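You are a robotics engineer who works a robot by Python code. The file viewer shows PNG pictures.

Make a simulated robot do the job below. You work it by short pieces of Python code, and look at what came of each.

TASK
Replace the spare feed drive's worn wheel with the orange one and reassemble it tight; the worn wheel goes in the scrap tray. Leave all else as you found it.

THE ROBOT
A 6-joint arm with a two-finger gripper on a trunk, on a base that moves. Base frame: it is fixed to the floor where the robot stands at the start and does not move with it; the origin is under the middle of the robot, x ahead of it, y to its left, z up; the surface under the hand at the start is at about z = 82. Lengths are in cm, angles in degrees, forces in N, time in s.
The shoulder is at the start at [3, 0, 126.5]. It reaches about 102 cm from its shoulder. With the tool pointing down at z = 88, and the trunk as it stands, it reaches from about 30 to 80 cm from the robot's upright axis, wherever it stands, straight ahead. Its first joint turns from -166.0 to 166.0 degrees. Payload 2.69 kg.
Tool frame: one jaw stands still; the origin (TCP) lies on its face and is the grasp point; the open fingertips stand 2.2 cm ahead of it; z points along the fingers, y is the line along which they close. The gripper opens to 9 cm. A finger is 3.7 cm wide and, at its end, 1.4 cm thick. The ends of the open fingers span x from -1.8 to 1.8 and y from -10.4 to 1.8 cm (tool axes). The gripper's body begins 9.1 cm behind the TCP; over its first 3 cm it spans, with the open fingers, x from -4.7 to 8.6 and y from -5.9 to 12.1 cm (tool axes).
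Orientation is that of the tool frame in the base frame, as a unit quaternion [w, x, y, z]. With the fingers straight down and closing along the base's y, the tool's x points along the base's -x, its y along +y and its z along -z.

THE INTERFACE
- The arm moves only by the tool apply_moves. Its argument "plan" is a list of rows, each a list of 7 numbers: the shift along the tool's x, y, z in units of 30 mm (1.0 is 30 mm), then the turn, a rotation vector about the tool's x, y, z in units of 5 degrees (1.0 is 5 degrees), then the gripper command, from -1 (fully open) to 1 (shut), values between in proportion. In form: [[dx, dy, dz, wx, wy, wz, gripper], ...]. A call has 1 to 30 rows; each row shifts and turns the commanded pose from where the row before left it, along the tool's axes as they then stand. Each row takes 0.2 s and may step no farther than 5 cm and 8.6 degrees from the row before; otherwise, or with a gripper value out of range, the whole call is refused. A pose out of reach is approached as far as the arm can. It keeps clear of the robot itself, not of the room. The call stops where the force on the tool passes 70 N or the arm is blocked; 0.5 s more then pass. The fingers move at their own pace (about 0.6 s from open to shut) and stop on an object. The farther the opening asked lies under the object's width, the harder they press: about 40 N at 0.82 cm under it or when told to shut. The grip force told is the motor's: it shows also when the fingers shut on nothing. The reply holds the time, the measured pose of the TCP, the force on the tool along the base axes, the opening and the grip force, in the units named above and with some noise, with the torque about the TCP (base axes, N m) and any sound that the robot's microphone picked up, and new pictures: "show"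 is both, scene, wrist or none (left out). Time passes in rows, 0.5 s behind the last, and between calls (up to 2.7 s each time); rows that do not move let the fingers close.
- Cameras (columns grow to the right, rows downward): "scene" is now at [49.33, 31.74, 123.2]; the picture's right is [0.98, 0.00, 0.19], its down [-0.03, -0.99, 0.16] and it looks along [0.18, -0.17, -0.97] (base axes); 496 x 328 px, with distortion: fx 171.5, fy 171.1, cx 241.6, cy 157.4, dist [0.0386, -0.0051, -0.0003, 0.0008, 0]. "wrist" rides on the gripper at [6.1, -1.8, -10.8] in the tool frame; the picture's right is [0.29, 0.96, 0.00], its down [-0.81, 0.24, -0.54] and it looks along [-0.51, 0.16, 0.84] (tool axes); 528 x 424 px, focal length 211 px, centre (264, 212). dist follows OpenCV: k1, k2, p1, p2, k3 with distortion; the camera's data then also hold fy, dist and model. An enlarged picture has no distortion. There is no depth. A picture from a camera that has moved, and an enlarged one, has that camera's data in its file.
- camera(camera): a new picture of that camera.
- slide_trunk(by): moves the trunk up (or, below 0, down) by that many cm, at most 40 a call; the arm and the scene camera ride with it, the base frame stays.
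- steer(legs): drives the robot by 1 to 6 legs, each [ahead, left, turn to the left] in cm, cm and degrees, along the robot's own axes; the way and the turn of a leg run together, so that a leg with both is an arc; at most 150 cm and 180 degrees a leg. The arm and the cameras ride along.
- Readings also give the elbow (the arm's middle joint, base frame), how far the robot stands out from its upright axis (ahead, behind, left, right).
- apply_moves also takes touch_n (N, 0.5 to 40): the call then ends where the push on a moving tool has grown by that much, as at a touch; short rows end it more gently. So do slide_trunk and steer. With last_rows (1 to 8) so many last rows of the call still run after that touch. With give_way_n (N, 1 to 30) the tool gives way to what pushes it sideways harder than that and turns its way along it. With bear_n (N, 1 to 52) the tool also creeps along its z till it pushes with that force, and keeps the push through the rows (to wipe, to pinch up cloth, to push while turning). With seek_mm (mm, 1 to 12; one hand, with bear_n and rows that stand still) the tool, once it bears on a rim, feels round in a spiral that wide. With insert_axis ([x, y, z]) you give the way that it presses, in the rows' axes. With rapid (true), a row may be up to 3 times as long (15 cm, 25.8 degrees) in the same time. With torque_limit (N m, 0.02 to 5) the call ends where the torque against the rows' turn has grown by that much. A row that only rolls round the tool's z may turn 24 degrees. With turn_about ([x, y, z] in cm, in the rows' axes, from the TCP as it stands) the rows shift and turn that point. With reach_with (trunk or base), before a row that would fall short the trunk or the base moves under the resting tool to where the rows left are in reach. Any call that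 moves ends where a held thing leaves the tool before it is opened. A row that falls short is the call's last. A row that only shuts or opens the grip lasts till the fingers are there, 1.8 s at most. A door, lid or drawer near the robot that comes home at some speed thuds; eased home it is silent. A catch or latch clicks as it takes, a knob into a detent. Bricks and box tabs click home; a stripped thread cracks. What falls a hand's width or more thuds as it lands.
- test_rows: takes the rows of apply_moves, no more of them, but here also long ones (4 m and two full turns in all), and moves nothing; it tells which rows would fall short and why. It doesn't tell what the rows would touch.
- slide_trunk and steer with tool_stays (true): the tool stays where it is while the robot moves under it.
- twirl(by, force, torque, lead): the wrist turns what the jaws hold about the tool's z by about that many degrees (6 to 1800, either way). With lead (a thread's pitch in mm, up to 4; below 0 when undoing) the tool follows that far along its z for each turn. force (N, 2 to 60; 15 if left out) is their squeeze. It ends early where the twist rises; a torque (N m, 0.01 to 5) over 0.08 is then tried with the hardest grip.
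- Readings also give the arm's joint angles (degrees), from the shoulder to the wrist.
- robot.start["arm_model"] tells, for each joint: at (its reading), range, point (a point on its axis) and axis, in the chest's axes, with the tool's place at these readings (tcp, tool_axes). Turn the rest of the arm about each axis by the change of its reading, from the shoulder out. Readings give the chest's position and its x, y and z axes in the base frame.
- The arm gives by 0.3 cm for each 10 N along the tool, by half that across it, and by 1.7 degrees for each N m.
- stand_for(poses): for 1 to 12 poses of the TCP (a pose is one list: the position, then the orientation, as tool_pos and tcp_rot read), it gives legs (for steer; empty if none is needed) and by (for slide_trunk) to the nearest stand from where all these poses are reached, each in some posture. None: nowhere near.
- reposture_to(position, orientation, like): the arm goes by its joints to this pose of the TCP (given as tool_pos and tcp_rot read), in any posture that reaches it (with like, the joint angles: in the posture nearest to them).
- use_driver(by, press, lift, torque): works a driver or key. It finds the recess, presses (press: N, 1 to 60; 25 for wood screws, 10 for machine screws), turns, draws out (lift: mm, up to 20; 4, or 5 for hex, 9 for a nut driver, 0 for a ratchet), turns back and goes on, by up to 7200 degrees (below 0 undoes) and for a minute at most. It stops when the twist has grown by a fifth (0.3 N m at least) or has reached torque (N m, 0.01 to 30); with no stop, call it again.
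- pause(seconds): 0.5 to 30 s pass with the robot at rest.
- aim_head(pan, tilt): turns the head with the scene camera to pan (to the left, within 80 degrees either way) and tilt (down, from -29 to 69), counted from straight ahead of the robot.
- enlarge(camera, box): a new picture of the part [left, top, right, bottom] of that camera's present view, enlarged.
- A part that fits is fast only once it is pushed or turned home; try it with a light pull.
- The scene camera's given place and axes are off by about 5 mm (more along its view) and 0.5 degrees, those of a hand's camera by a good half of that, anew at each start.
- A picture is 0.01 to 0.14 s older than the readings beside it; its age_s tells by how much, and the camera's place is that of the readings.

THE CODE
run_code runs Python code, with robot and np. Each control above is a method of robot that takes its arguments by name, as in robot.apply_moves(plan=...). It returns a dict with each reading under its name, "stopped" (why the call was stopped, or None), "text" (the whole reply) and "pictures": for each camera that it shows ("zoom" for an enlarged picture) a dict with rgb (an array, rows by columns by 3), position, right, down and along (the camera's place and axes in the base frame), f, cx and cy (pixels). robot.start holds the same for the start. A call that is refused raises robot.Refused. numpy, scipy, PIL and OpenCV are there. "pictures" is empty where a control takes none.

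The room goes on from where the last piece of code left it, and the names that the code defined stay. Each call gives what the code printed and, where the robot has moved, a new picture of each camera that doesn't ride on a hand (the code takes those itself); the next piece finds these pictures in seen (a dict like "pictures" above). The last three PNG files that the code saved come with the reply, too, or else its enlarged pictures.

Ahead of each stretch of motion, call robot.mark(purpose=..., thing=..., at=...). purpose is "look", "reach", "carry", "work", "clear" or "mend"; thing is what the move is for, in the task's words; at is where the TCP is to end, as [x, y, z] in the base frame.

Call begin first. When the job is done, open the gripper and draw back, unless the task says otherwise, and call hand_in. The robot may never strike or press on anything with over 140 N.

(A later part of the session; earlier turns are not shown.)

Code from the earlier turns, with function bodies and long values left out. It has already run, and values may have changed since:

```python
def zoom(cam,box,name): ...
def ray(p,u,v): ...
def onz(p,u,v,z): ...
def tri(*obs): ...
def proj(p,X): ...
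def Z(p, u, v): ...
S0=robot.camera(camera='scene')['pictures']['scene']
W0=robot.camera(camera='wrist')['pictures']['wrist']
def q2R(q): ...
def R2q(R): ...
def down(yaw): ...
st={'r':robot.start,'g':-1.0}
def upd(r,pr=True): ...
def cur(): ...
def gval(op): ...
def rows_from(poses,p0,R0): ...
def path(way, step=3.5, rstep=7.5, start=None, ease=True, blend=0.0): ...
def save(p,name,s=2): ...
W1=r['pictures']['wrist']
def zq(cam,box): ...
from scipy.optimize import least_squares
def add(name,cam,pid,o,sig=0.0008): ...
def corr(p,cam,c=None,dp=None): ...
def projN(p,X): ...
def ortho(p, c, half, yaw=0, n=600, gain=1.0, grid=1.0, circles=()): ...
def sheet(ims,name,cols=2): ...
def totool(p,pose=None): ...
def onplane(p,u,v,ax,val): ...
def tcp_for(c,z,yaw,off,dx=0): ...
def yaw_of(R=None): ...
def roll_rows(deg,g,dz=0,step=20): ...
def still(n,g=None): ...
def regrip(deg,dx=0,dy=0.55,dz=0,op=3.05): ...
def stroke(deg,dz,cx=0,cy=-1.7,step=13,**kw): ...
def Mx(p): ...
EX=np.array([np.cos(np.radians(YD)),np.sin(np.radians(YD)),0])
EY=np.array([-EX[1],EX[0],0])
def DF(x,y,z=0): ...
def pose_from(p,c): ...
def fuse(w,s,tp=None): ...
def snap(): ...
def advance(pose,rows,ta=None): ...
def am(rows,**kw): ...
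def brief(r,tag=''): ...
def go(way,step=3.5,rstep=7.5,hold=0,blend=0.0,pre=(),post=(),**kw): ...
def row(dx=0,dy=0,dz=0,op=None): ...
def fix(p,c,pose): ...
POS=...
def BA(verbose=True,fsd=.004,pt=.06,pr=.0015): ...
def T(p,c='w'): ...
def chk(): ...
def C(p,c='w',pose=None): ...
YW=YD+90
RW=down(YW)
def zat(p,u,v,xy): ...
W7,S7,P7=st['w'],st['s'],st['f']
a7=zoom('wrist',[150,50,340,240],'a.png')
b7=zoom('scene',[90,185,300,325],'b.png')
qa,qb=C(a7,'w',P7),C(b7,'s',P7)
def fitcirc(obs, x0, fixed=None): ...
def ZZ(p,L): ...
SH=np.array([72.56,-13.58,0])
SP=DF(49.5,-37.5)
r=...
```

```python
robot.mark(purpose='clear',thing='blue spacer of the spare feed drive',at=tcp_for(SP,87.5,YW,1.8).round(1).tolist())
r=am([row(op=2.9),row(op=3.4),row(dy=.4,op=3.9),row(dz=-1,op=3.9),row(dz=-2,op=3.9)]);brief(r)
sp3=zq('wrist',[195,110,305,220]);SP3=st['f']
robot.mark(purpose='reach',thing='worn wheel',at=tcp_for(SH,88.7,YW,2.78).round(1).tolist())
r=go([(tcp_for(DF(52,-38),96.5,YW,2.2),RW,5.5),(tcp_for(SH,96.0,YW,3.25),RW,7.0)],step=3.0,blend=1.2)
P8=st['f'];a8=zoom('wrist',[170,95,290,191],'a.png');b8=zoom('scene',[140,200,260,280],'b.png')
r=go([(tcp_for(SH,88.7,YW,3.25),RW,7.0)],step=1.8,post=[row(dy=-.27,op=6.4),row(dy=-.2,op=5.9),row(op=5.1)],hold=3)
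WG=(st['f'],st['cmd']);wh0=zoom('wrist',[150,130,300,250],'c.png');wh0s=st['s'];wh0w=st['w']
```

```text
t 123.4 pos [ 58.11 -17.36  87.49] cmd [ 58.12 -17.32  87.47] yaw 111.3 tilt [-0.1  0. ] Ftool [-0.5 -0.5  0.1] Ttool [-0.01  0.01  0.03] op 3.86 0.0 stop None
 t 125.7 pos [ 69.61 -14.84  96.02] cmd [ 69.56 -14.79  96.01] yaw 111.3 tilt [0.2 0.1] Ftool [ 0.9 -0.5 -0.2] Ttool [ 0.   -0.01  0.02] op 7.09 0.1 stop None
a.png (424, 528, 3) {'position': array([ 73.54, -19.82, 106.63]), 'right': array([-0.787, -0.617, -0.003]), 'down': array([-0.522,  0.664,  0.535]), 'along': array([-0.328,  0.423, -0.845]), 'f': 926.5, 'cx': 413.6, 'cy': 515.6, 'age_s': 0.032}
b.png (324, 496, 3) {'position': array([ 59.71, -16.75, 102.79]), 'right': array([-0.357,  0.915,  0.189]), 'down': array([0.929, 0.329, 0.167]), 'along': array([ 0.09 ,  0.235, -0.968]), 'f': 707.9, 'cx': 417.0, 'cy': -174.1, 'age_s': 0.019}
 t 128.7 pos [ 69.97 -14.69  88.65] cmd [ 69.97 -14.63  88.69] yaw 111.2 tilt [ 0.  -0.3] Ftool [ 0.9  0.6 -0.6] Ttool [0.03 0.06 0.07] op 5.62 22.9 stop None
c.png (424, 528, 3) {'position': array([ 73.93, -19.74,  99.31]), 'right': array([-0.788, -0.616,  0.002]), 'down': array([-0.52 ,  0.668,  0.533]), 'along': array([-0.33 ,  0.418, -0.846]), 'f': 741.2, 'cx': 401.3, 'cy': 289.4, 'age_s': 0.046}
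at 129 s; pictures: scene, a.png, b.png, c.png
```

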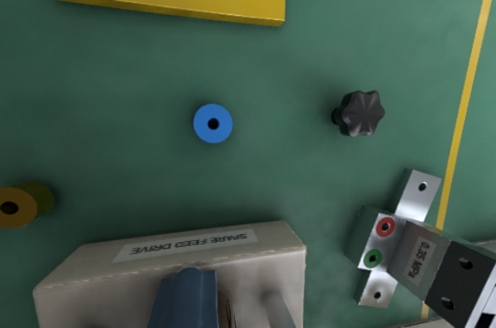

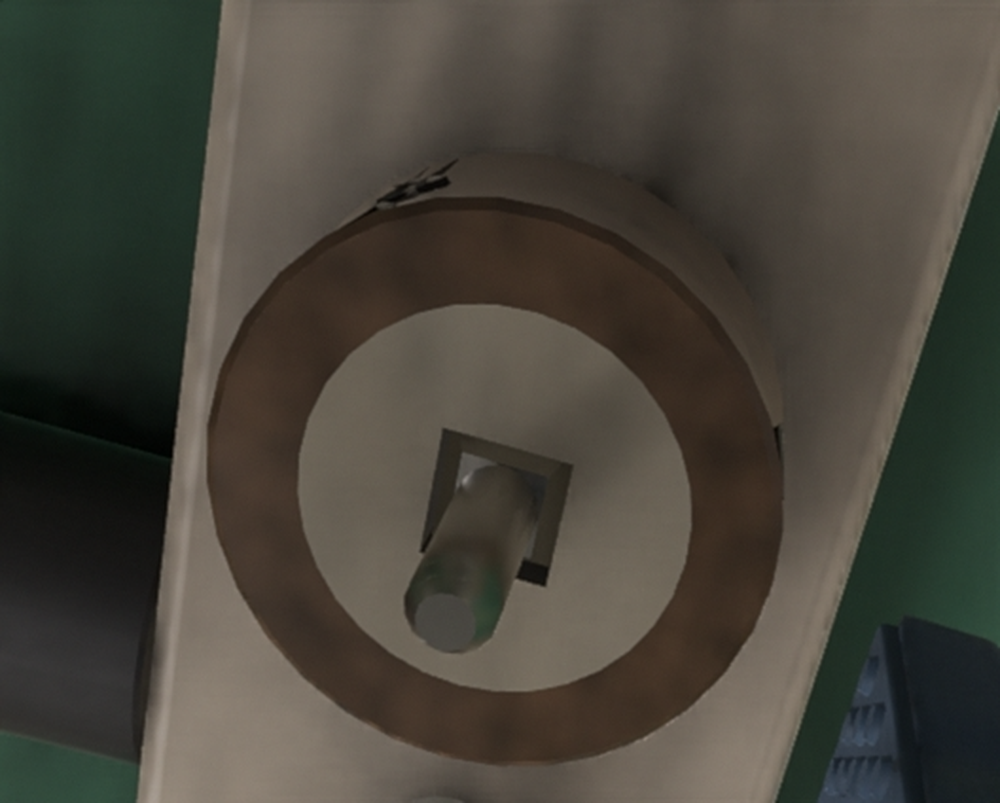

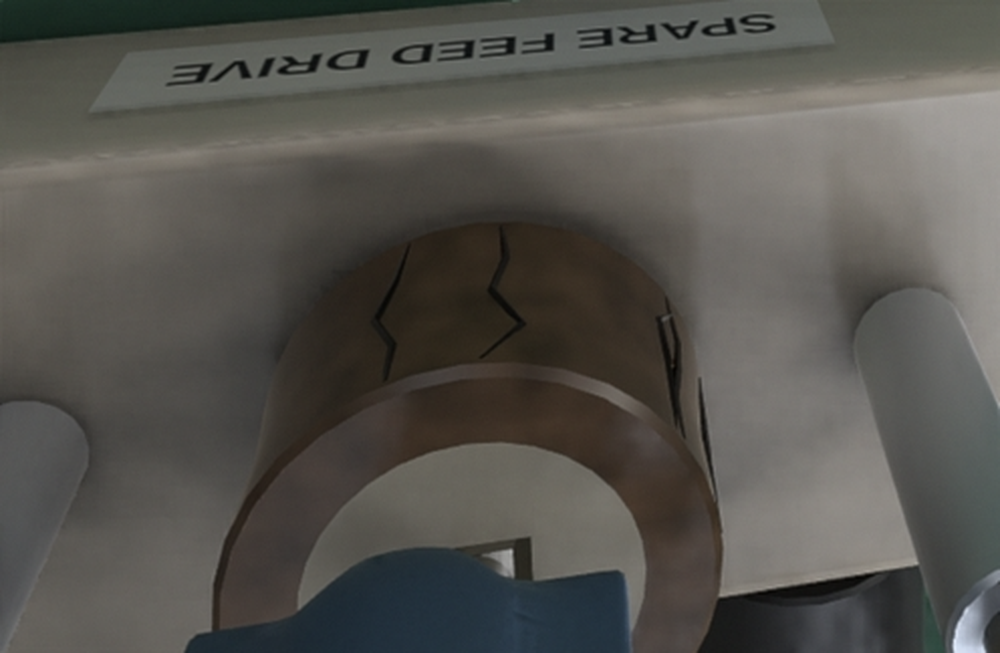

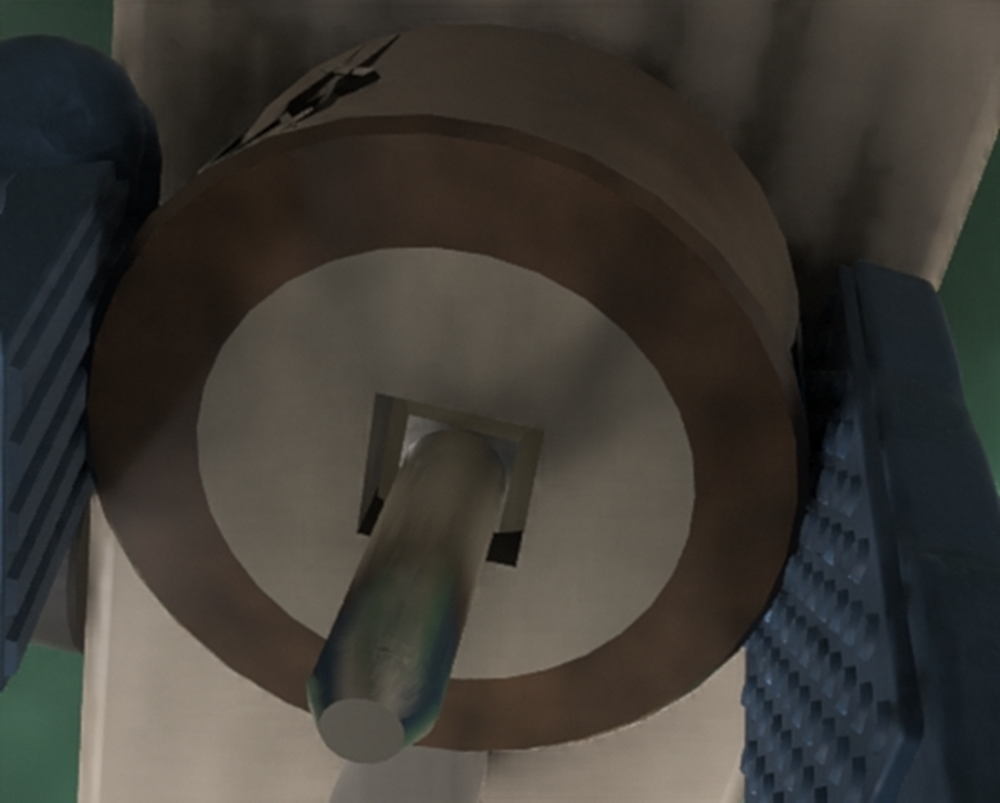

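```python
def mk(p,f,cx,cy):
    q={k:p[k] for k in('rgb','position','right','down','along')};q.update(f=f,cx=cx,cy=cy);return q
zs=C(mk(S0,477.2,360.5,426.2),'s',POS[0]);zw=C(mk(W0,694.9,-217.8,449.6),'w',POS[0]);w0=C(W0,'w',POS[0]);s0=C(S0,'s',POS[0]);w1=C(W1,'w',POS[1])
print('fixture stud L',tri(Z(zs,266,47),Z(zw,674,416)),'R',tri(Z(zs,459,493),Z(zw,182,461)))
print('fixture corners',tri(Z(zs,208,86),Z(zw,676,302)),tri(Z(zs,337,45),Z(zw,622,458)))
print('tray rim',tri(Z(zs,612,250),Z(zw,285,650),(w1,1034/2,452/2)),tri(Z(zs,918,158),(w0,729/2,455/2)))
print('tray other',[onz(w0,u/2,v/2,85.3) for u,v in[(851,352),(817,451),(729,455),(752,355)]])
print('orange',onz(*Z(zw,803,363),85.1),[onz(*Z(zw,*uv),85.1) for uv in[(815,335),(833,360),(792,392),(773,367)]])
robot.mark(purpose='carry',thing='worn wheel',at=[70,-14.6,96.2])
r=am([row(dz=-.25)]+[row(dz=-.48)]*15,touch_n=12);brief(r)
wh1=zoom('wrist',[150,130,300,250],'c.png');WH1=st['f'];wh1s=st['s'];wh1w=st['w'];d3=zoom('scene',[140,200,260,280],'b.png');save(st['w'],'w.png')
```

```text
fixture stud L (array([41.98, 50.38, 91.09]), [0.06, 0.06]) R (array([46.76, 38.18, 91.47]), [0.08, 0.08])
fixture corners (array([39.46, 50.9 , 87.91]), [0.1, 0.1]) (array([43.47, 52.35, 88.06]), [0.07, 0.07])
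tray rim (array([51.79, 47.39, 86.42]), [0.51, 0.23, 0.72]) (array([63.65, 51.61, 86.55]), [0.13, 0.13])
tray other [array([48.557, 57.858, 85.3  ]), array([60.641, 62.702, 85.3  ]), array([64.223, 52.65 , 85.3  ]), array([51.835, 47.963, 85.3  ])]
orange [39.56  58.232 85.1  ] [array([38.794, 57.961, 85.1  ]), array([39.227, 59.047, 85.1  ]), array([40.358, 58.561, 85.1  ]), array([39.918, 57.437, 85.1  ])]
 t 132.3 pos [ 69.95 -14.49  96.21] cmd [ 69.96 -14.58  96.16] yaw 111.3 tilt [-0.1 -0.2] Ftool [-0.9  0.9  1.2] Ttool [ 0.01 -0.02 -0.  ] op 5.62 23.6 stop None
c.png (424, 528, 3) {'position': array([ 73.95, -19.34, 106.92]), 'right': array([-0.787, -0.617,  0.004]), 'down': array([-0.52 ,  0.666,  0.534]), 'along': array([-0.332,  0.419, -0.845]), 'f': 741.2, 'cx': 401.3, 'cy': 289.4, 'age_s': 0.029}
b.png (324, 496, 3) {'position': array([ 60.08, -16.4 , 103.06]), 'right': array([-0.357,  0.915,  0.186]), 'down': array([0.93, 0.33, 0.16]), 'along': array([ 0.085,  0.23 , -0.969]), 'f': 707.9, 'cx': 417.0, 'cy': -174.1, 'age_s': 0.049}
at 132 s; pictures: scene, c.png, b.png, w.png
```

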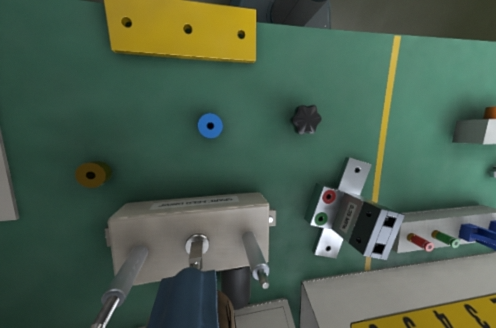

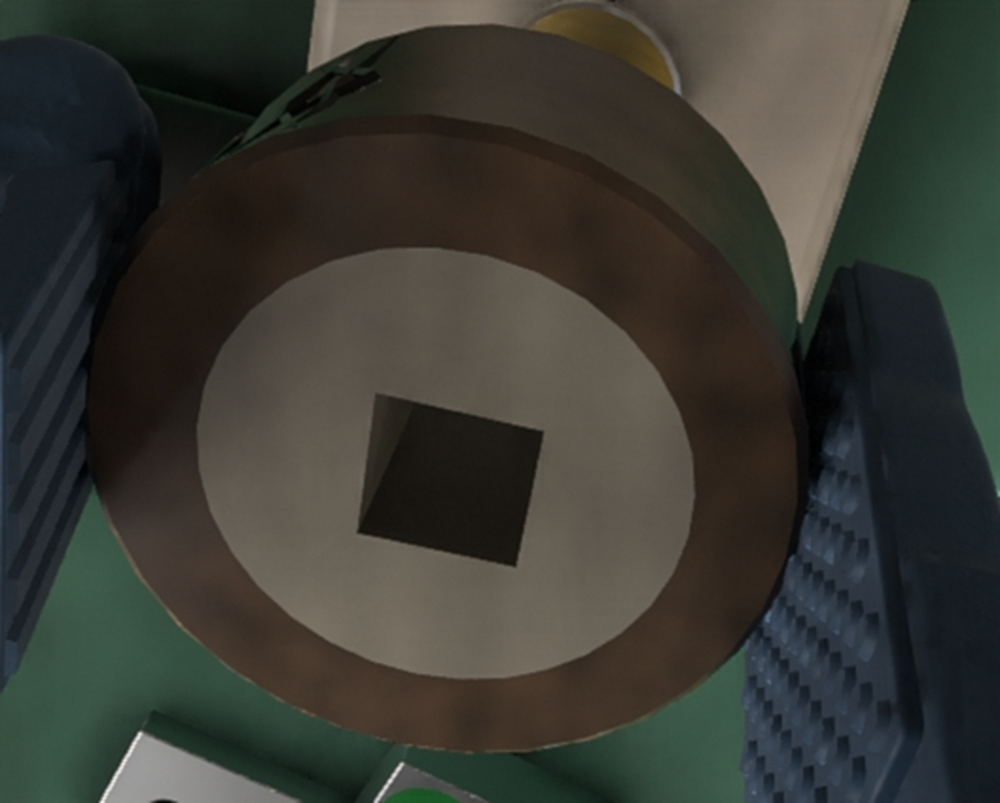

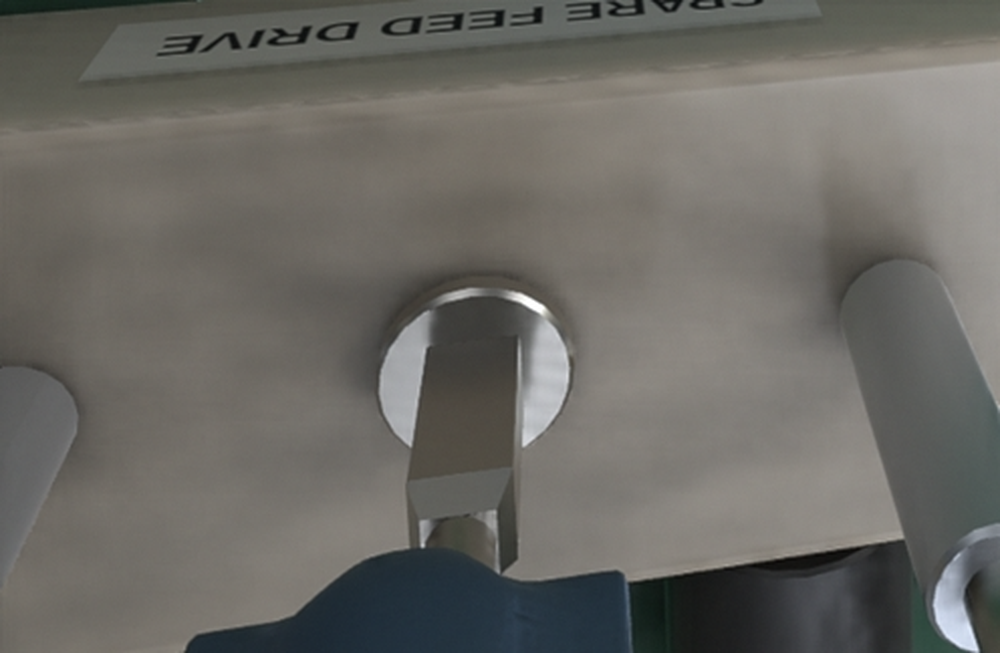

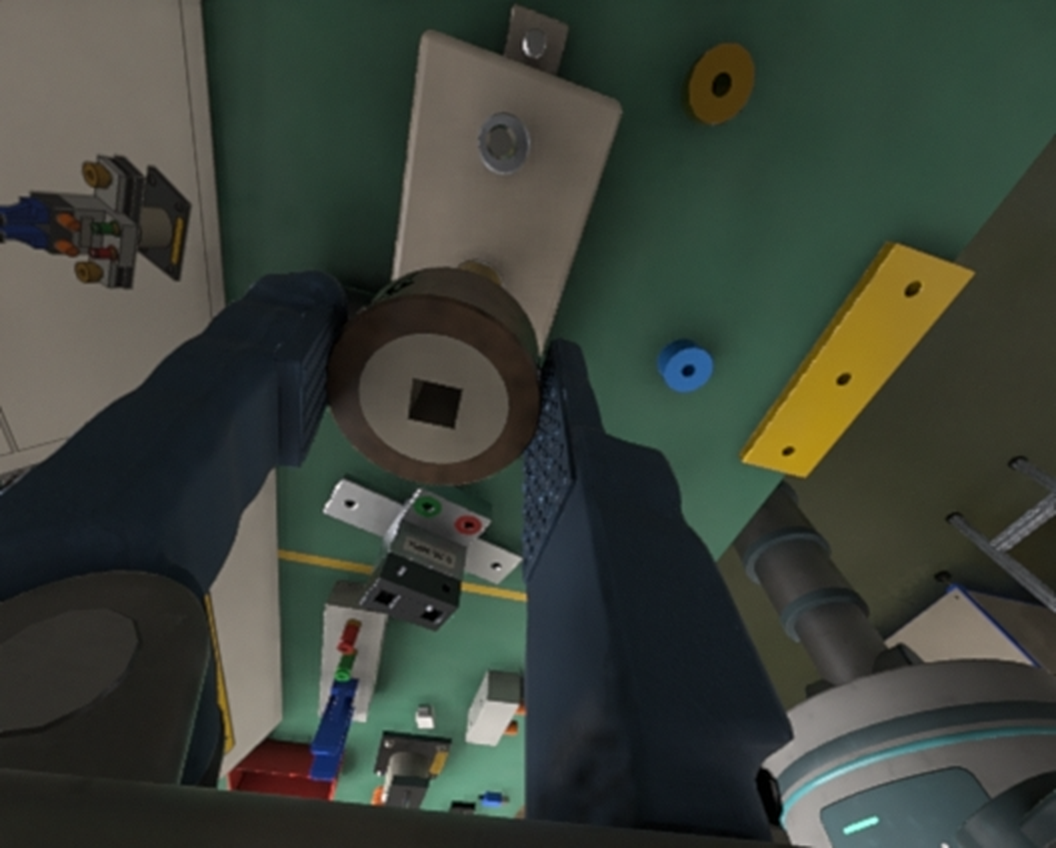

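```python
TR_=np.array([56.0,54.8,0]);YT=82;RT=down(YT)
way=[(DF(59.7,-36,102),RW,None),(DF(60,15,104),down(88),None),(tcp_for(TR_,100,YT,2.8),RT,None),(tcp_for(TR_,94,YT,2.8),RT,None)]
print(robot.test_rows(plan=rows_from([(p,R,st['g']) for p,R,_ in way]+[(tcp_for(TR_,84.5,YT,2.8),RT,st['g'])],*st['cmd']))['text'])
robot.mark(purpose='carry',thing='worn wheel',at=tcp_for(TR_,84.8,YT,2.8).round(1).tolist())
r=go(way,step=3.6,blend=1.5)
save(st['w'],'w.png');save(st['s'],'s.png');W9,S9,P9=st['w'],st['s'],st['f'];print(r['text'])
```

```text
every row is in reach
 t 137.8 pos [52.92 55.4  94.  ] cmd [53.14 55.25 94.  ] yaw 82.2 tilt [0. 0.] Ftool [0.1 1.  0.7] Ttool [-0.04 -0.   -0.02] op 5.62 23.8 stop None
t: 137.8
tool_pos: [52.94, 55.44, 94.06]
tcp_rot: [0.0, -0.658, 0.753, 0.0]
wrist_force: [-1.0, 0.0, -0.7]
wrist_torque: [0.01, 0.04, 0.02]
opening: 5.62
finger_force: 23.8
joint angles: [-48.1, 73.4, 0.0, 47.9, 0.0, 58.4, -34.1]
elbow: [29.63, 29.73, 134.16]
joints allow a turn about the tool's z of: [200.0, -130.0]
trunk travel left (down, up): [-33.3, 20.7]
robot x, y, heading: [-0.02, 0.06, -0.1]
stands out: [60.4, 27.0, 63.1, 27.0]
chest position: [0.27, 0.41, 126.44]
chest axes: [[1.0, -0.0015, -0.0032], [0.0015, 1.0, -0.0031], [0.0032, 0.0031, 1.0]]
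head pan, tilt: [-10.9, 9.6]
at 138 s; pictures: scene, w.png, s.png
```

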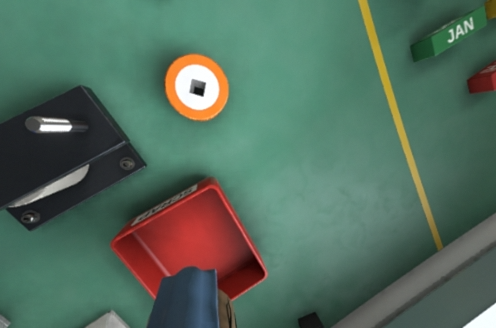

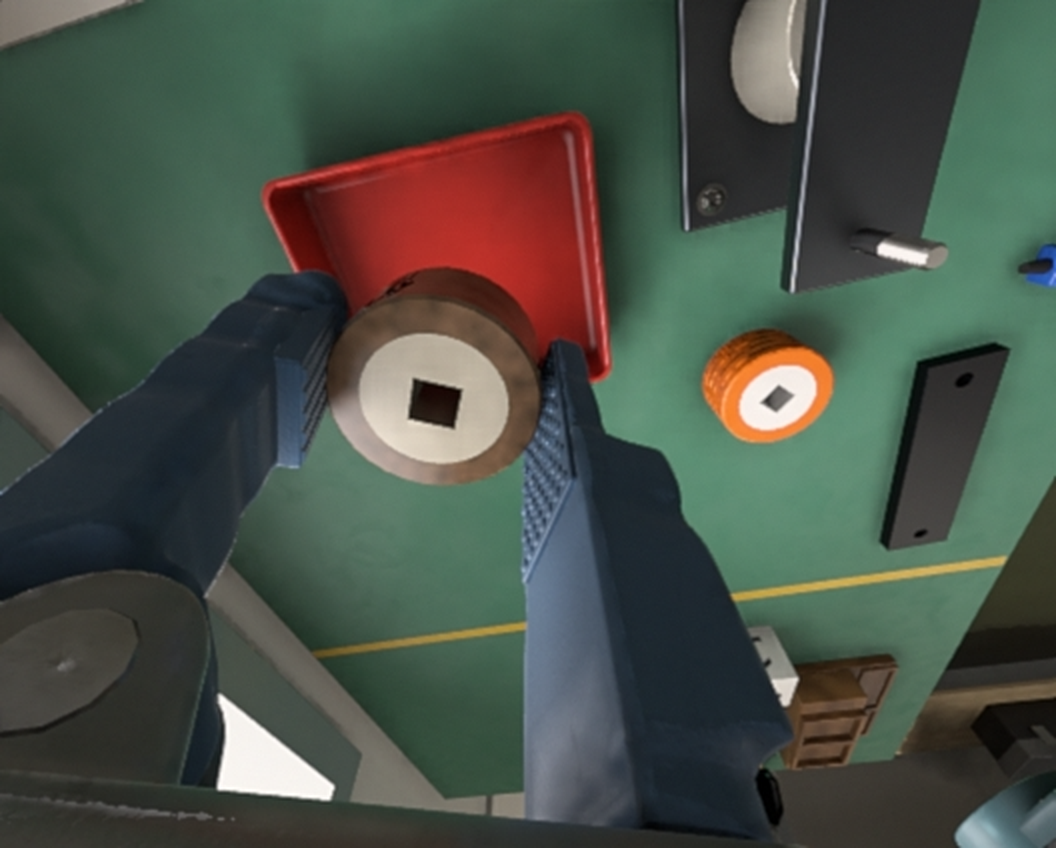

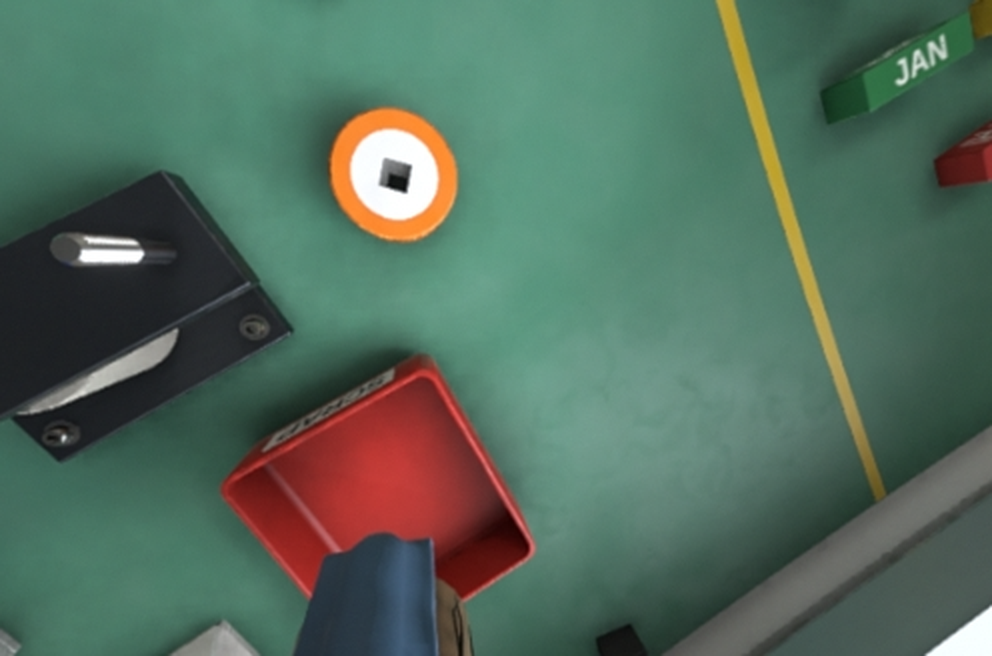

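```python
qw,qs=C(W9,'w'),C(S9,'s')
c1_=tri((qw,583/2,116/2),(qs,224/2,490/2));c2_=tri((qw,606/2,377/2),(qs,430/2,371/2));print(c1_,c2_)
zr=(c1_[0][2]+c2_[0][2])/2
cs=np.array([c1_[0],c2_[0],onz(qs,535/2,553/2,zr),onz(qw,265/2,186/2,zr)]);print(cs,cs.mean(0),cs@EX,cs@EY)
print('fixture',tri((qw,937/2,256/2),(qs,65/2,248/2)),tri((qw,792/2,292/2),(qs,250/2,286/2)))
a9=zoom('wrist',[340,158,428,228],'a.png');b9=zoom('scene',[140,48,260,128],'b.png')
sheet([ortho(qw,cs.mean(0),9,yaw=YT-90),ortho(qs,cs.mean(0),9,yaw=YT-90)],'c.png')
```

```text
(array([52.35, 47.96, 85.66]), [0.18, 0.18]) (array([48.81, 57.98, 85.54]), [0.1, 0.1])
[[52.35  47.96  85.66 ]
 [48.81  57.98  85.54 ]
 [60.721 62.104 85.6  ]
 [63.93  51.874 85.6  ]] [56.453 54.979 85.6  ] [66.329 66.726 79.319 78.536] [25.321 35.94  35.39  24.697]
fixture (array([41.86, 49.97, 91.36]), [0.09, 0.09]) (array([43.41, 52.22, 88.05]), [0.14, 0.14])
a.png (424, 528, 3) {'position': array([ 53.91,  49.05, 104.54]), 'right': array([-0.988, -0.155, -0.001]), 'down': array([-0.131,  0.833,  0.537]), 'along': array([-0.083,  0.531, -0.843]), 'f': 1263.5, 'cx': -456.0, 'cy': 326.0, 'age_s': 0.036}
b.png (324, 496, 3) {'position': array([ 43.36,  58.54, 100.81]), 'right': array([0.134, 0.973, 0.189]), 'down': array([ 0.973, -0.166,  0.164]), 'along': array([ 0.191,  0.162, -0.968]), 'f': 705.7, 'cx': 416.6, 'cy': 444.0, 'age_s': 0.024}
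at 138 s; pictures: a.png, b.png, c.png
```

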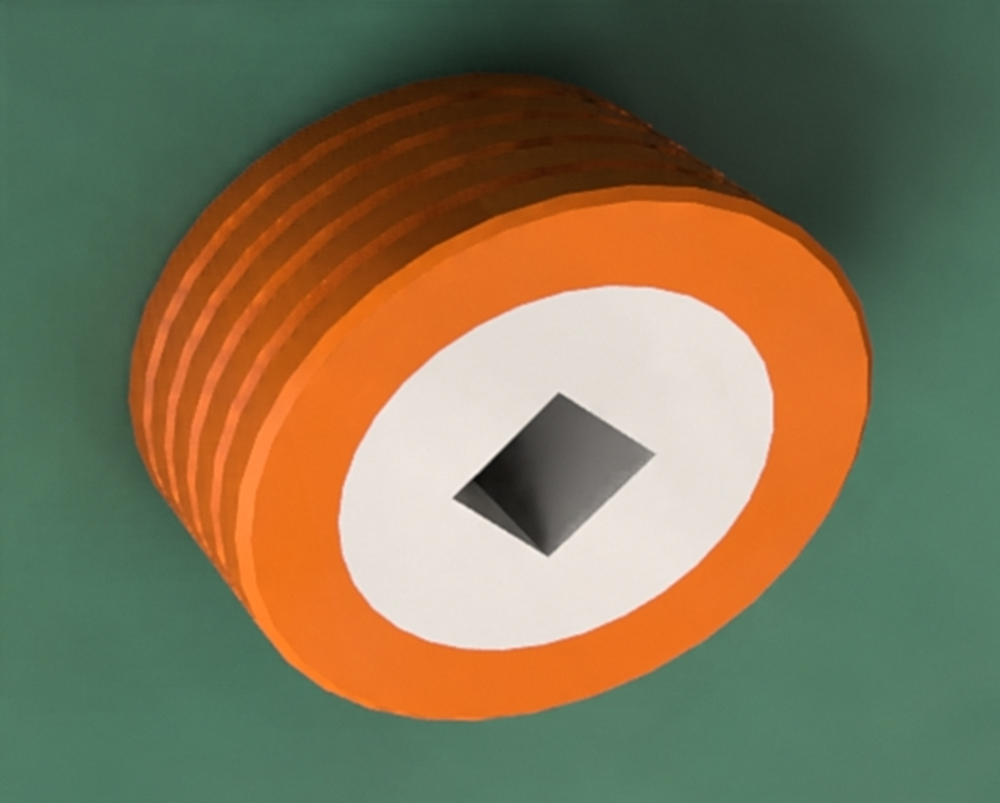

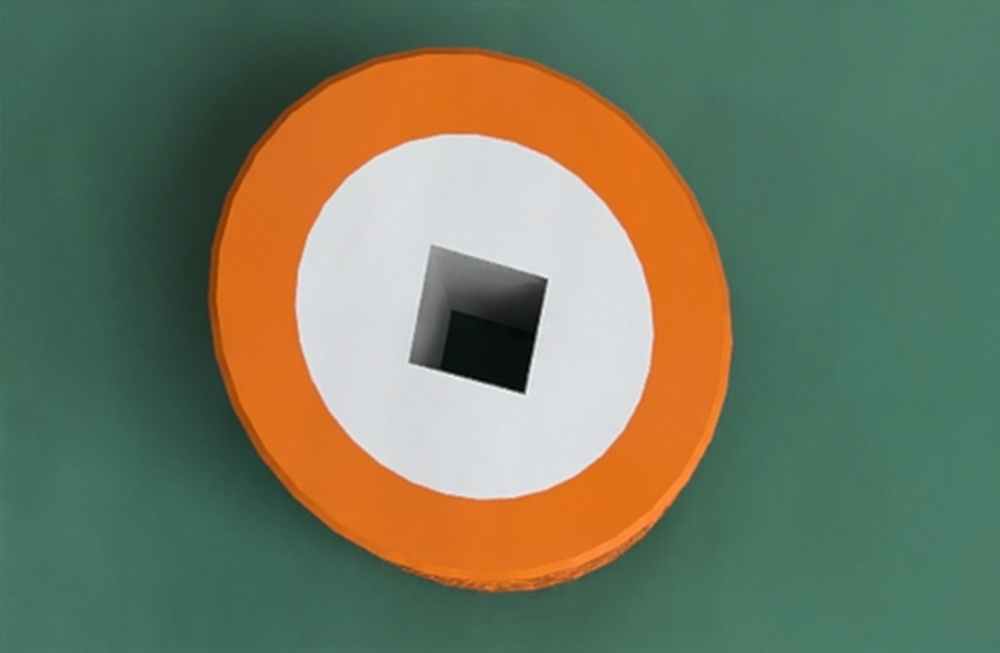

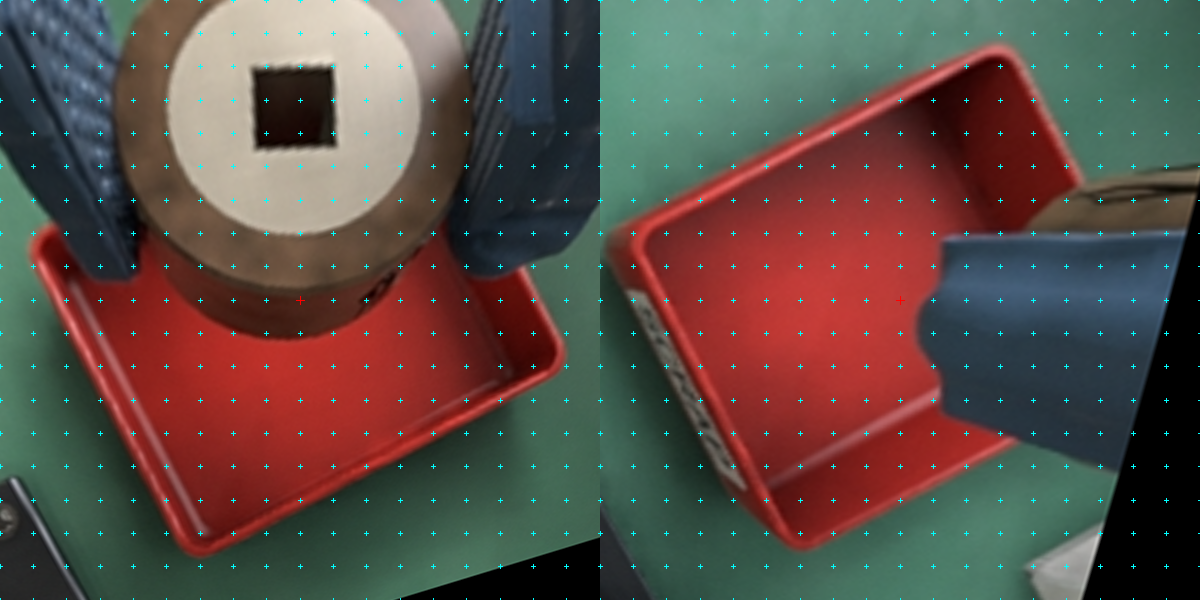

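```python
qa,qb=C(a9,'w',P9),C(b9,'s',P9)
sq=[tri(Z(qa,*a),Z(qb,*b)) for a,b in[((559,393),(409,362)),((656,454),(431,245)),((548,556),(549,279)),((452,497),(525,394))]];print(sq)
def sqfit(P):
    P=np.array(P);c=P.mean(0);z=(P[:,0]-c[0])+1j*(P[:,1]-c[1])
    return c,(np.degrees(np.angle((z**4).sum()))/4+45)%90,np.abs(z).mean()*2**.5
print(sqfit([s[0] for s in sq]))
OW,YO,_=sqfit([s[0] for s in sq])
TR_=np.array([56.1,55.05,0])
st['cmd']=(.5*(st['cmd'][0]+st['f'][0]),st['cmd'][1])
r=go([(tcp_for(TR_,88.6,YT,2.8),RT,None)],step=1.8)
r=am([row(dz=.45)]*7+[row(dz=.18)]*8,touch_n=3);brief(r)
save(st['w'],'w.png')
```

```text
[(array([39.86, 57.2 , 85.19]), [0.11, 0.11]), (array([38.7 , 57.65, 85.19]), [0.11, 0.11]), (array([39.16, 58.84, 85.19]), [0.12, 0.12]), (array([40.33, 58.37, 85.18]), [0.11, 0.11])]
(array([39.513, 58.015, 85.188]), np.float64(68.47252666829493), np.float64(1.2604586945578855))
 t 139.9 pos [53.31 55.26 88.78] cmd [53.32 55.38 88.65] yaw 82.2 tilt [0. 0.] Ftool [-1.2  0.2  0.8] Ttool [-0.03  0.03  0.  ] op 5.62 23.9 stop None
 t 143.3 pos [53.43 55.32 84.66] cmd [53.32 55.39 84.66] yaw 82.2 tilt [0.1 0. ] Ftool [-0.4  1.1  0.3] Ttool [ 0.02  0.01 -0.01] op 5.62 23.6 stop stopped in row 15: the force on the tool changed by as much as was asked; the commanded pose now lies on the row's line, as far along as the tool got stopped in row 15: the force on the tool changed by as much as was asked; the commanded pose now lies on the row's line, as far along as the tool got
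at 143 s; pictures: scene, w.png
```

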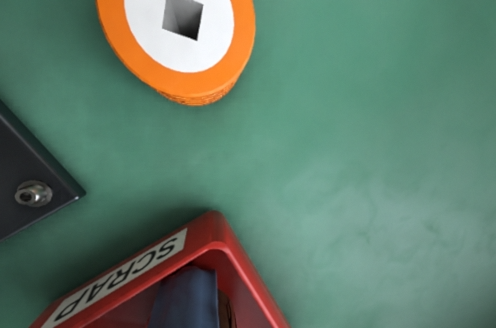

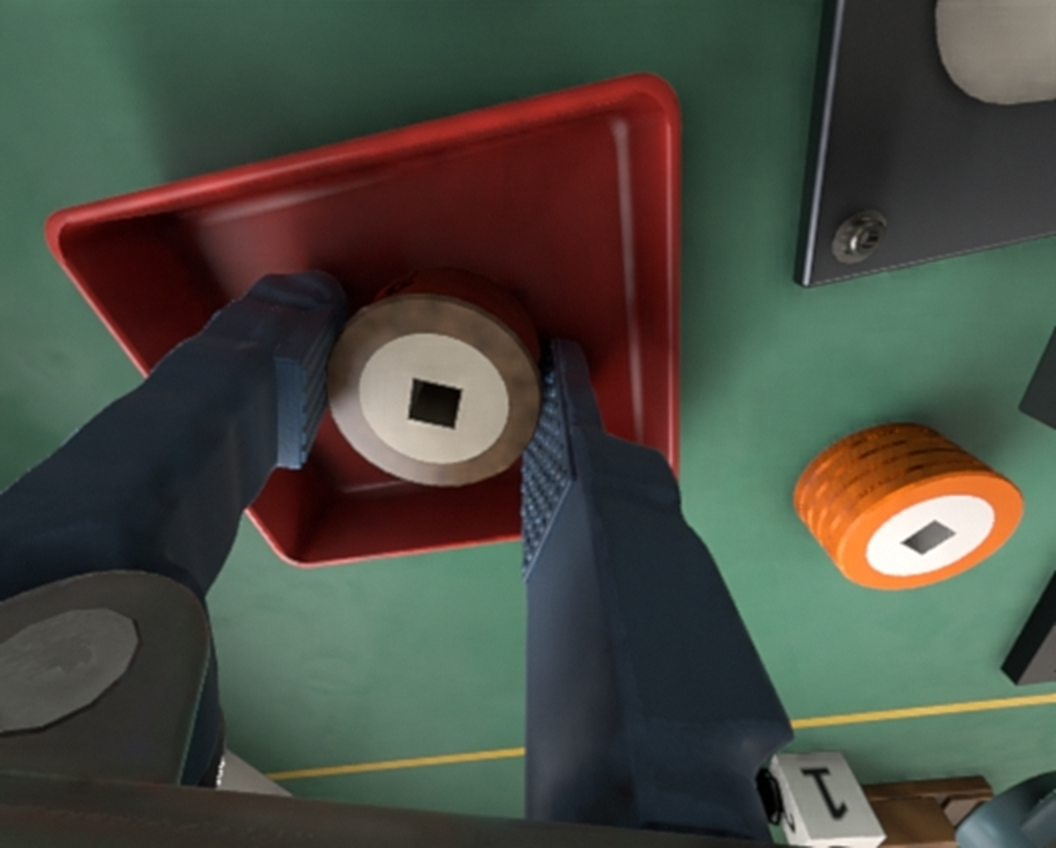

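```python
robot.mark(purpose='clear',thing='worn wheel',at=[53.1,55.4,90.2])
r=am([row(op=5.9),row(op=6.2),row(dy=.25,op=6.5),row(dz=-1,op=6.5),row(dz=-2,op=6.5),row(dz=-2.5,op=6.5)]);brief(r)
RO=down(YO)
robot.mark(purpose='reach',thing='orange wheel',at=tcp_for(OW,84.5,YO,2.8).round(1).tolist())
r=go([(np.array([50,56.3,93.5]),down(79),6.8),(tcp_for(OW,93.5,YO,3.3),RO,7.1),(tcp_for(OW,90.5,YO,3.3),RO,7.1)],step=3.0,blend=1.0)
save(st['w'],'w.png');P10=st['f'];a10=zoom('wrist',[160,105,290,209],'a.png');b10=zoom('scene',[140,215,260,295],'b.png')
```

```text
t 145.0 pos [53.12 55.24 90.19] cmd [53.09 55.36 90.17] yaw 82.2 tilt [-0.1 -0.1] Ftool [0.  0.2 0.1] Ttool [-0.   -0.01 -0.01] op 6.52 0.1 stop None
 t 147.2 pos [36.39 59.23 90.42] cmd [36.43 59.23 90.48] yaw 68.7 tilt [ 0.  -0.1] Ftool [ 0.  -0.4  0.8] Ttool [-0.04 -0.    0.01] op 7.13 0.1 stop None
a.png (424, 528, 3) {'position': array([ 35.83,  52.85, 101.06]), 'right': array([-0.997,  0.08 ,  0.   ]), 'down': array([0.067, 0.842, 0.536]), 'along': array([ 0.042,  0.534, -0.844]), 'f': 855.3, 'cx': 422.4, 'cy': 435.4, 'age_s': 0.045}
b.png (324, 496, 3) {'position': array([27.85, 64.53, 97.21]), 'right': array([0.357, 0.915, 0.187]), 'down': array([ 0.907, -0.387,  0.165]), 'along': array([ 0.223,  0.111, -0.969]), 'f': 712.4, 'cx': 417.9, 'cy': -236.5, 'age_s': 0.033}
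at 147 s; pictures: scene, w.png, a.png, b.png
```

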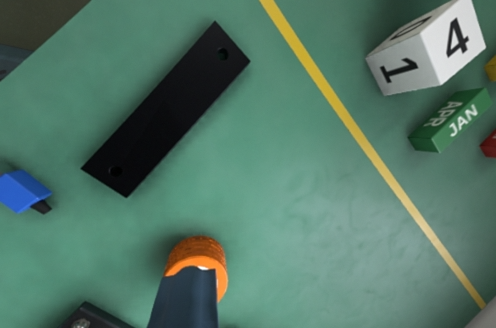

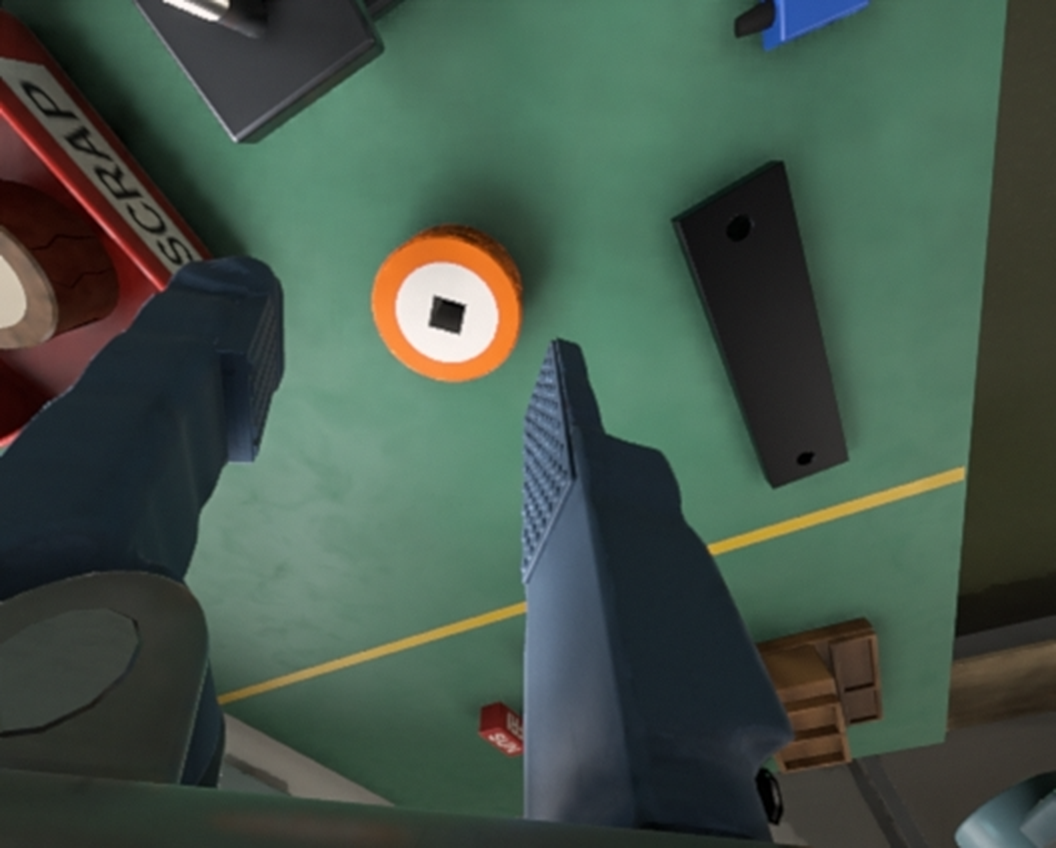

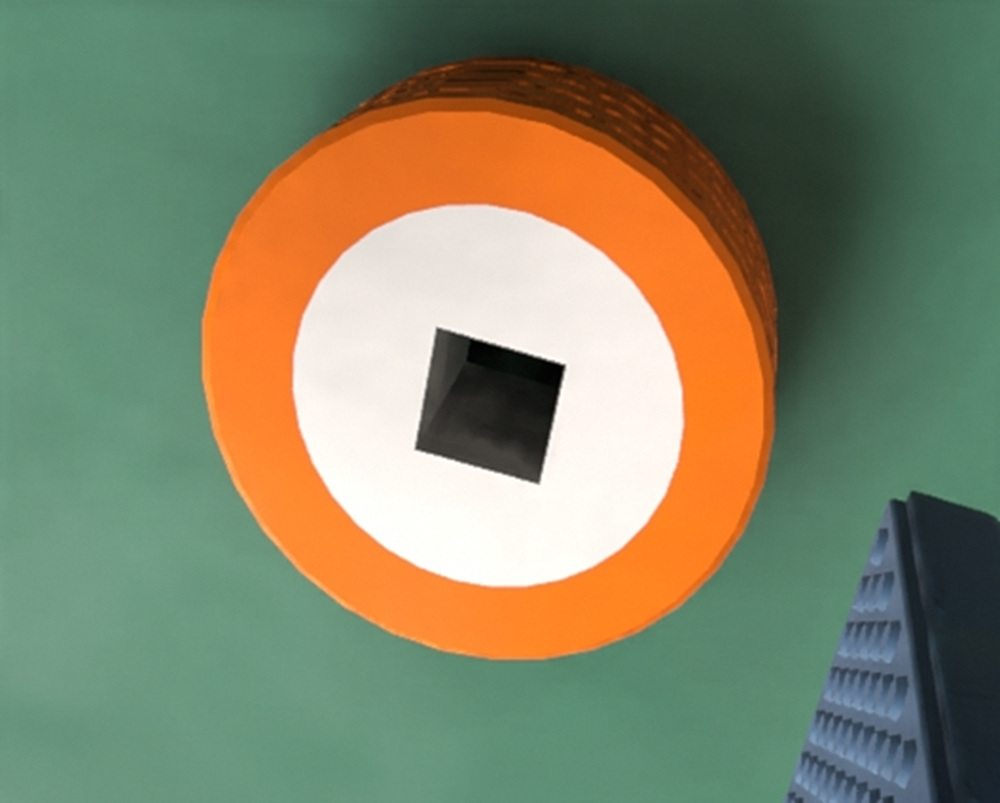

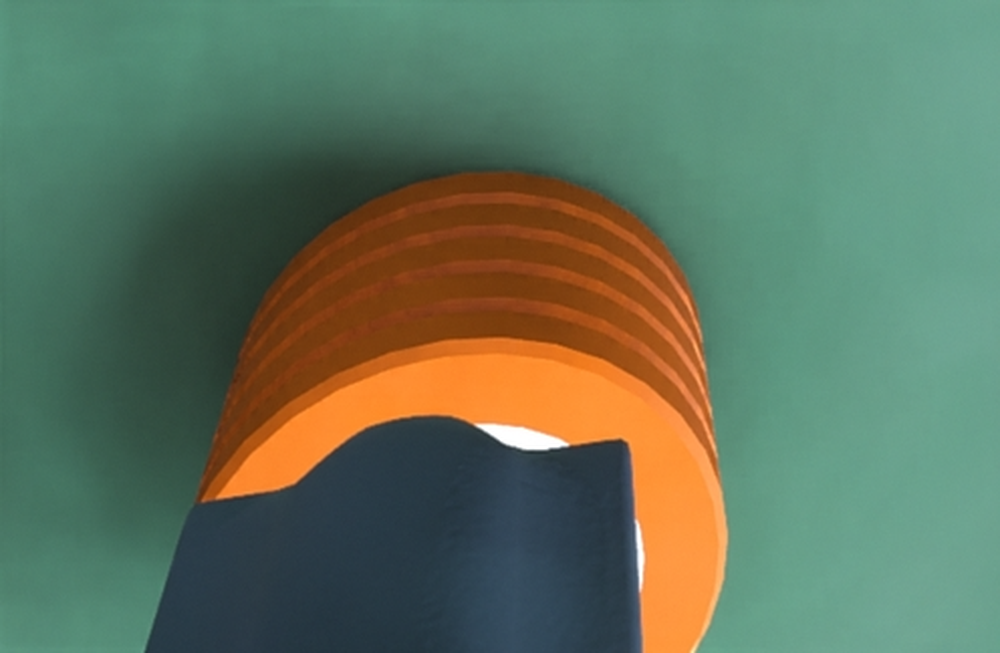

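```python
qa=C(a10,'w',P10)
c,yy,sz=sqfit([onz(*Z(qa,*uv),85.15) for uv in[(437,327),(566,365),(540,484),(415,448)]]);print(c,yy,sz)
REF=[(376,393),(544,431),(517,567),(357,532)]
for z in(-.6,-.7,-.8): print('worn in tool',sqfit([onplane(*Z(T(wh1),*uv),2,z) for uv in REF]))
OW=.7*c+.3*OW;YO=(yy+YO)/2;RO=down(YO)
r=go([(tcp_for(OW,84.47,YO,3.3),RO,7.0)],step=1.6)
if np.linalg.norm(r['wrist_force'])<4:
    r=am([row(dy=-.27,op=6.5),row(dy=-.2,op=6.1),row(op=5.0)]+still(3,gval(5.0)));brief(r)
or0=zoom('wrist',[150,130,300,250],'c.png');OG=st['f']
```

```text
[39.503 57.878 85.15 ] 68.44284621892368 1.2611078857192368
worn in tool (array([-0.217, -2.749, -0.6  ]), np.float64(88.28986749372312), np.float64(1.3176077295285002))
worn in tool (array([-0.154, -2.742, -0.7  ]), np.float64(88.28986749372314), np.float64(1.3041637929244887))
worn in tool (array([-0.092, -2.734, -0.8  ]), np.float64(88.28986749372314), np.float64(1.290719856320477))
 t 148.5 pos [36.34 59.16 84.5 ] cmd [36.41 59.14 84.48] yaw 68.7 tilt [ 0.  -0.1] Ftool [-1.1  0.8 -0.4] Ttool [ 0.01 -0.    0.01] op 7.13 0.0 stop None
 t 150.3 pos [36.8  58.89 84.39] cmd [36.83 58.95 84.45] yaw 68.2 tilt [-0.1 -0.2] Ftool [-0.  -0.1 -0.2] Ttool [ 0.02  0.01 -0.02] op 5.02 0.0 stop None
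c.png (424, 528, 3) {'position': array([36.36, 52.62, 95.01]), 'right': array([-0.996,  0.087,  0.002]), 'down': array([0.075, 0.843, 0.533]), 'along': array([ 0.045,  0.531, -0.846]), 'f': 741.2, 'cx': 401.3, 'cy': 289.4, 'age_s': 0.043}
at 150 s; pictures: scene, c.png
```

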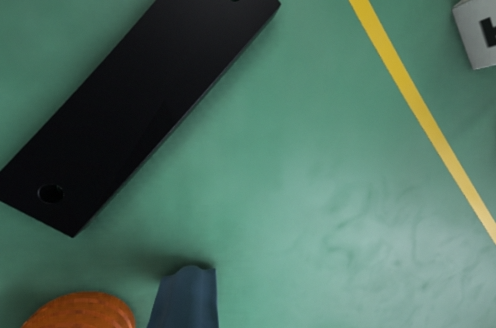

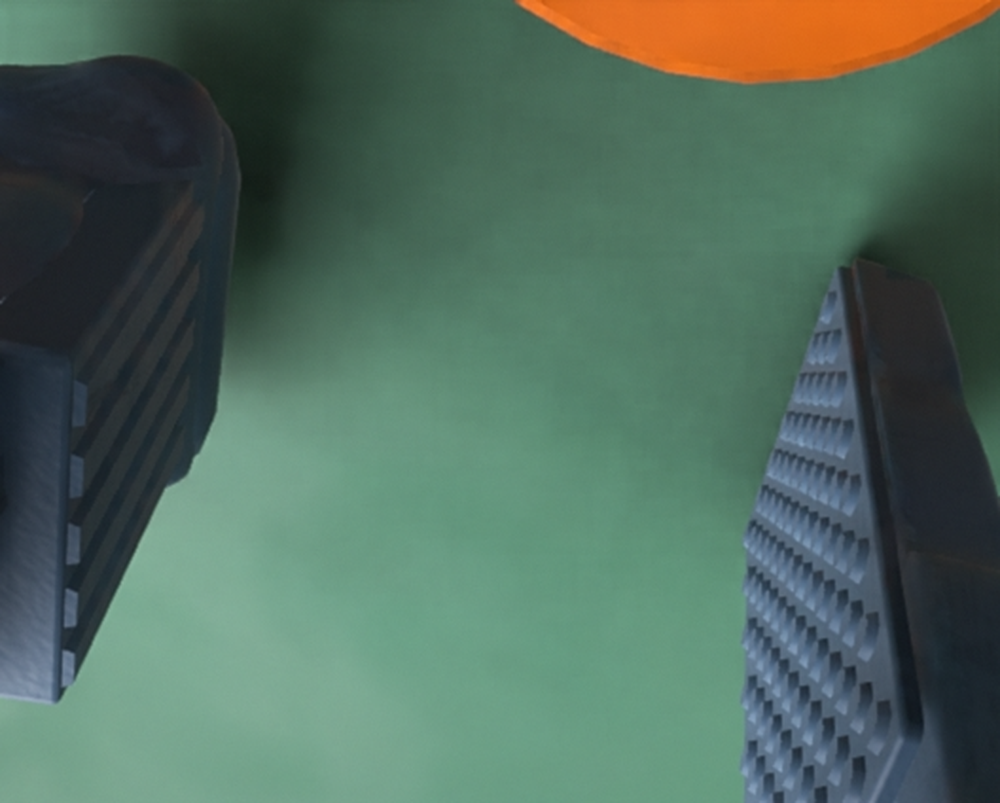

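```python
print(r['text'])
save(st['w'],'w.png');a11=zoom('wrist',[200,20,370,156],'a.png');b11=zoom('scene',[0,220,165,328],'b.png');P11=st['f']
```

```text
t: 150.3
tool_pos: [36.76, 58.84, 84.35]
tcp_rot: [-0.002, -0.561, 0.828, -0.001]
wrist_force: [0.4, 0.2, 0.1]
mean force: [0.14, -0.05, 0.15]
wrist_torque: [-0.02, -0.01, 0.02]
opening: 5.02
finger_force: 0.0
joint angles: [-60.3, 73.4, 0.0, 65.5, 0.0, 41.0, -8.0]
elbow: [22.89, 34.54, 134.4]
joints allow a turn about the tool's z of: [180.0, -160.0]
trunk travel left (down, up): [-33.3, 20.7]
robot x, y, heading: [-0.02, 0.06, -0.1]
stands out: [43.6, 27.0, 69.1, 27.0]
chest position: [0.3, 0.39, 126.49]
chest axes: [[1.0, -0.0016, -0.0023], [0.0016, 1.0, -0.0034], [0.0023, 0.0034, 1.0]]
head pan, tilt: [-10.9, 9.6]
a.png (424, 528, 3) {'position': array([36.36, 52.62, 95.01]), 'right': array([-0.996,  0.087,  0.002]), 'down': array([0.075, 0.843, 0.533]), 'along': array([ 0.045,  0.531, -0.846]), 'f': 654.0, 'cx': 198.8, 'cy': 597.1, 'age_s': 0.043}
b.png (324, 496, 3) {'position': array([28.27, 64.27, 91.26]), 'right': array([0.365, 0.912, 0.185]), 'down': array([ 0.904, -0.395,  0.163]), 'along': array([ 0.221,  0.108, -0.969]), 'f': 527.3, 'cx': 715.0, 'cy': -183.7, 'age_s': 0.03}
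at 150 s; pictures: w.png, a.png, b.png
```

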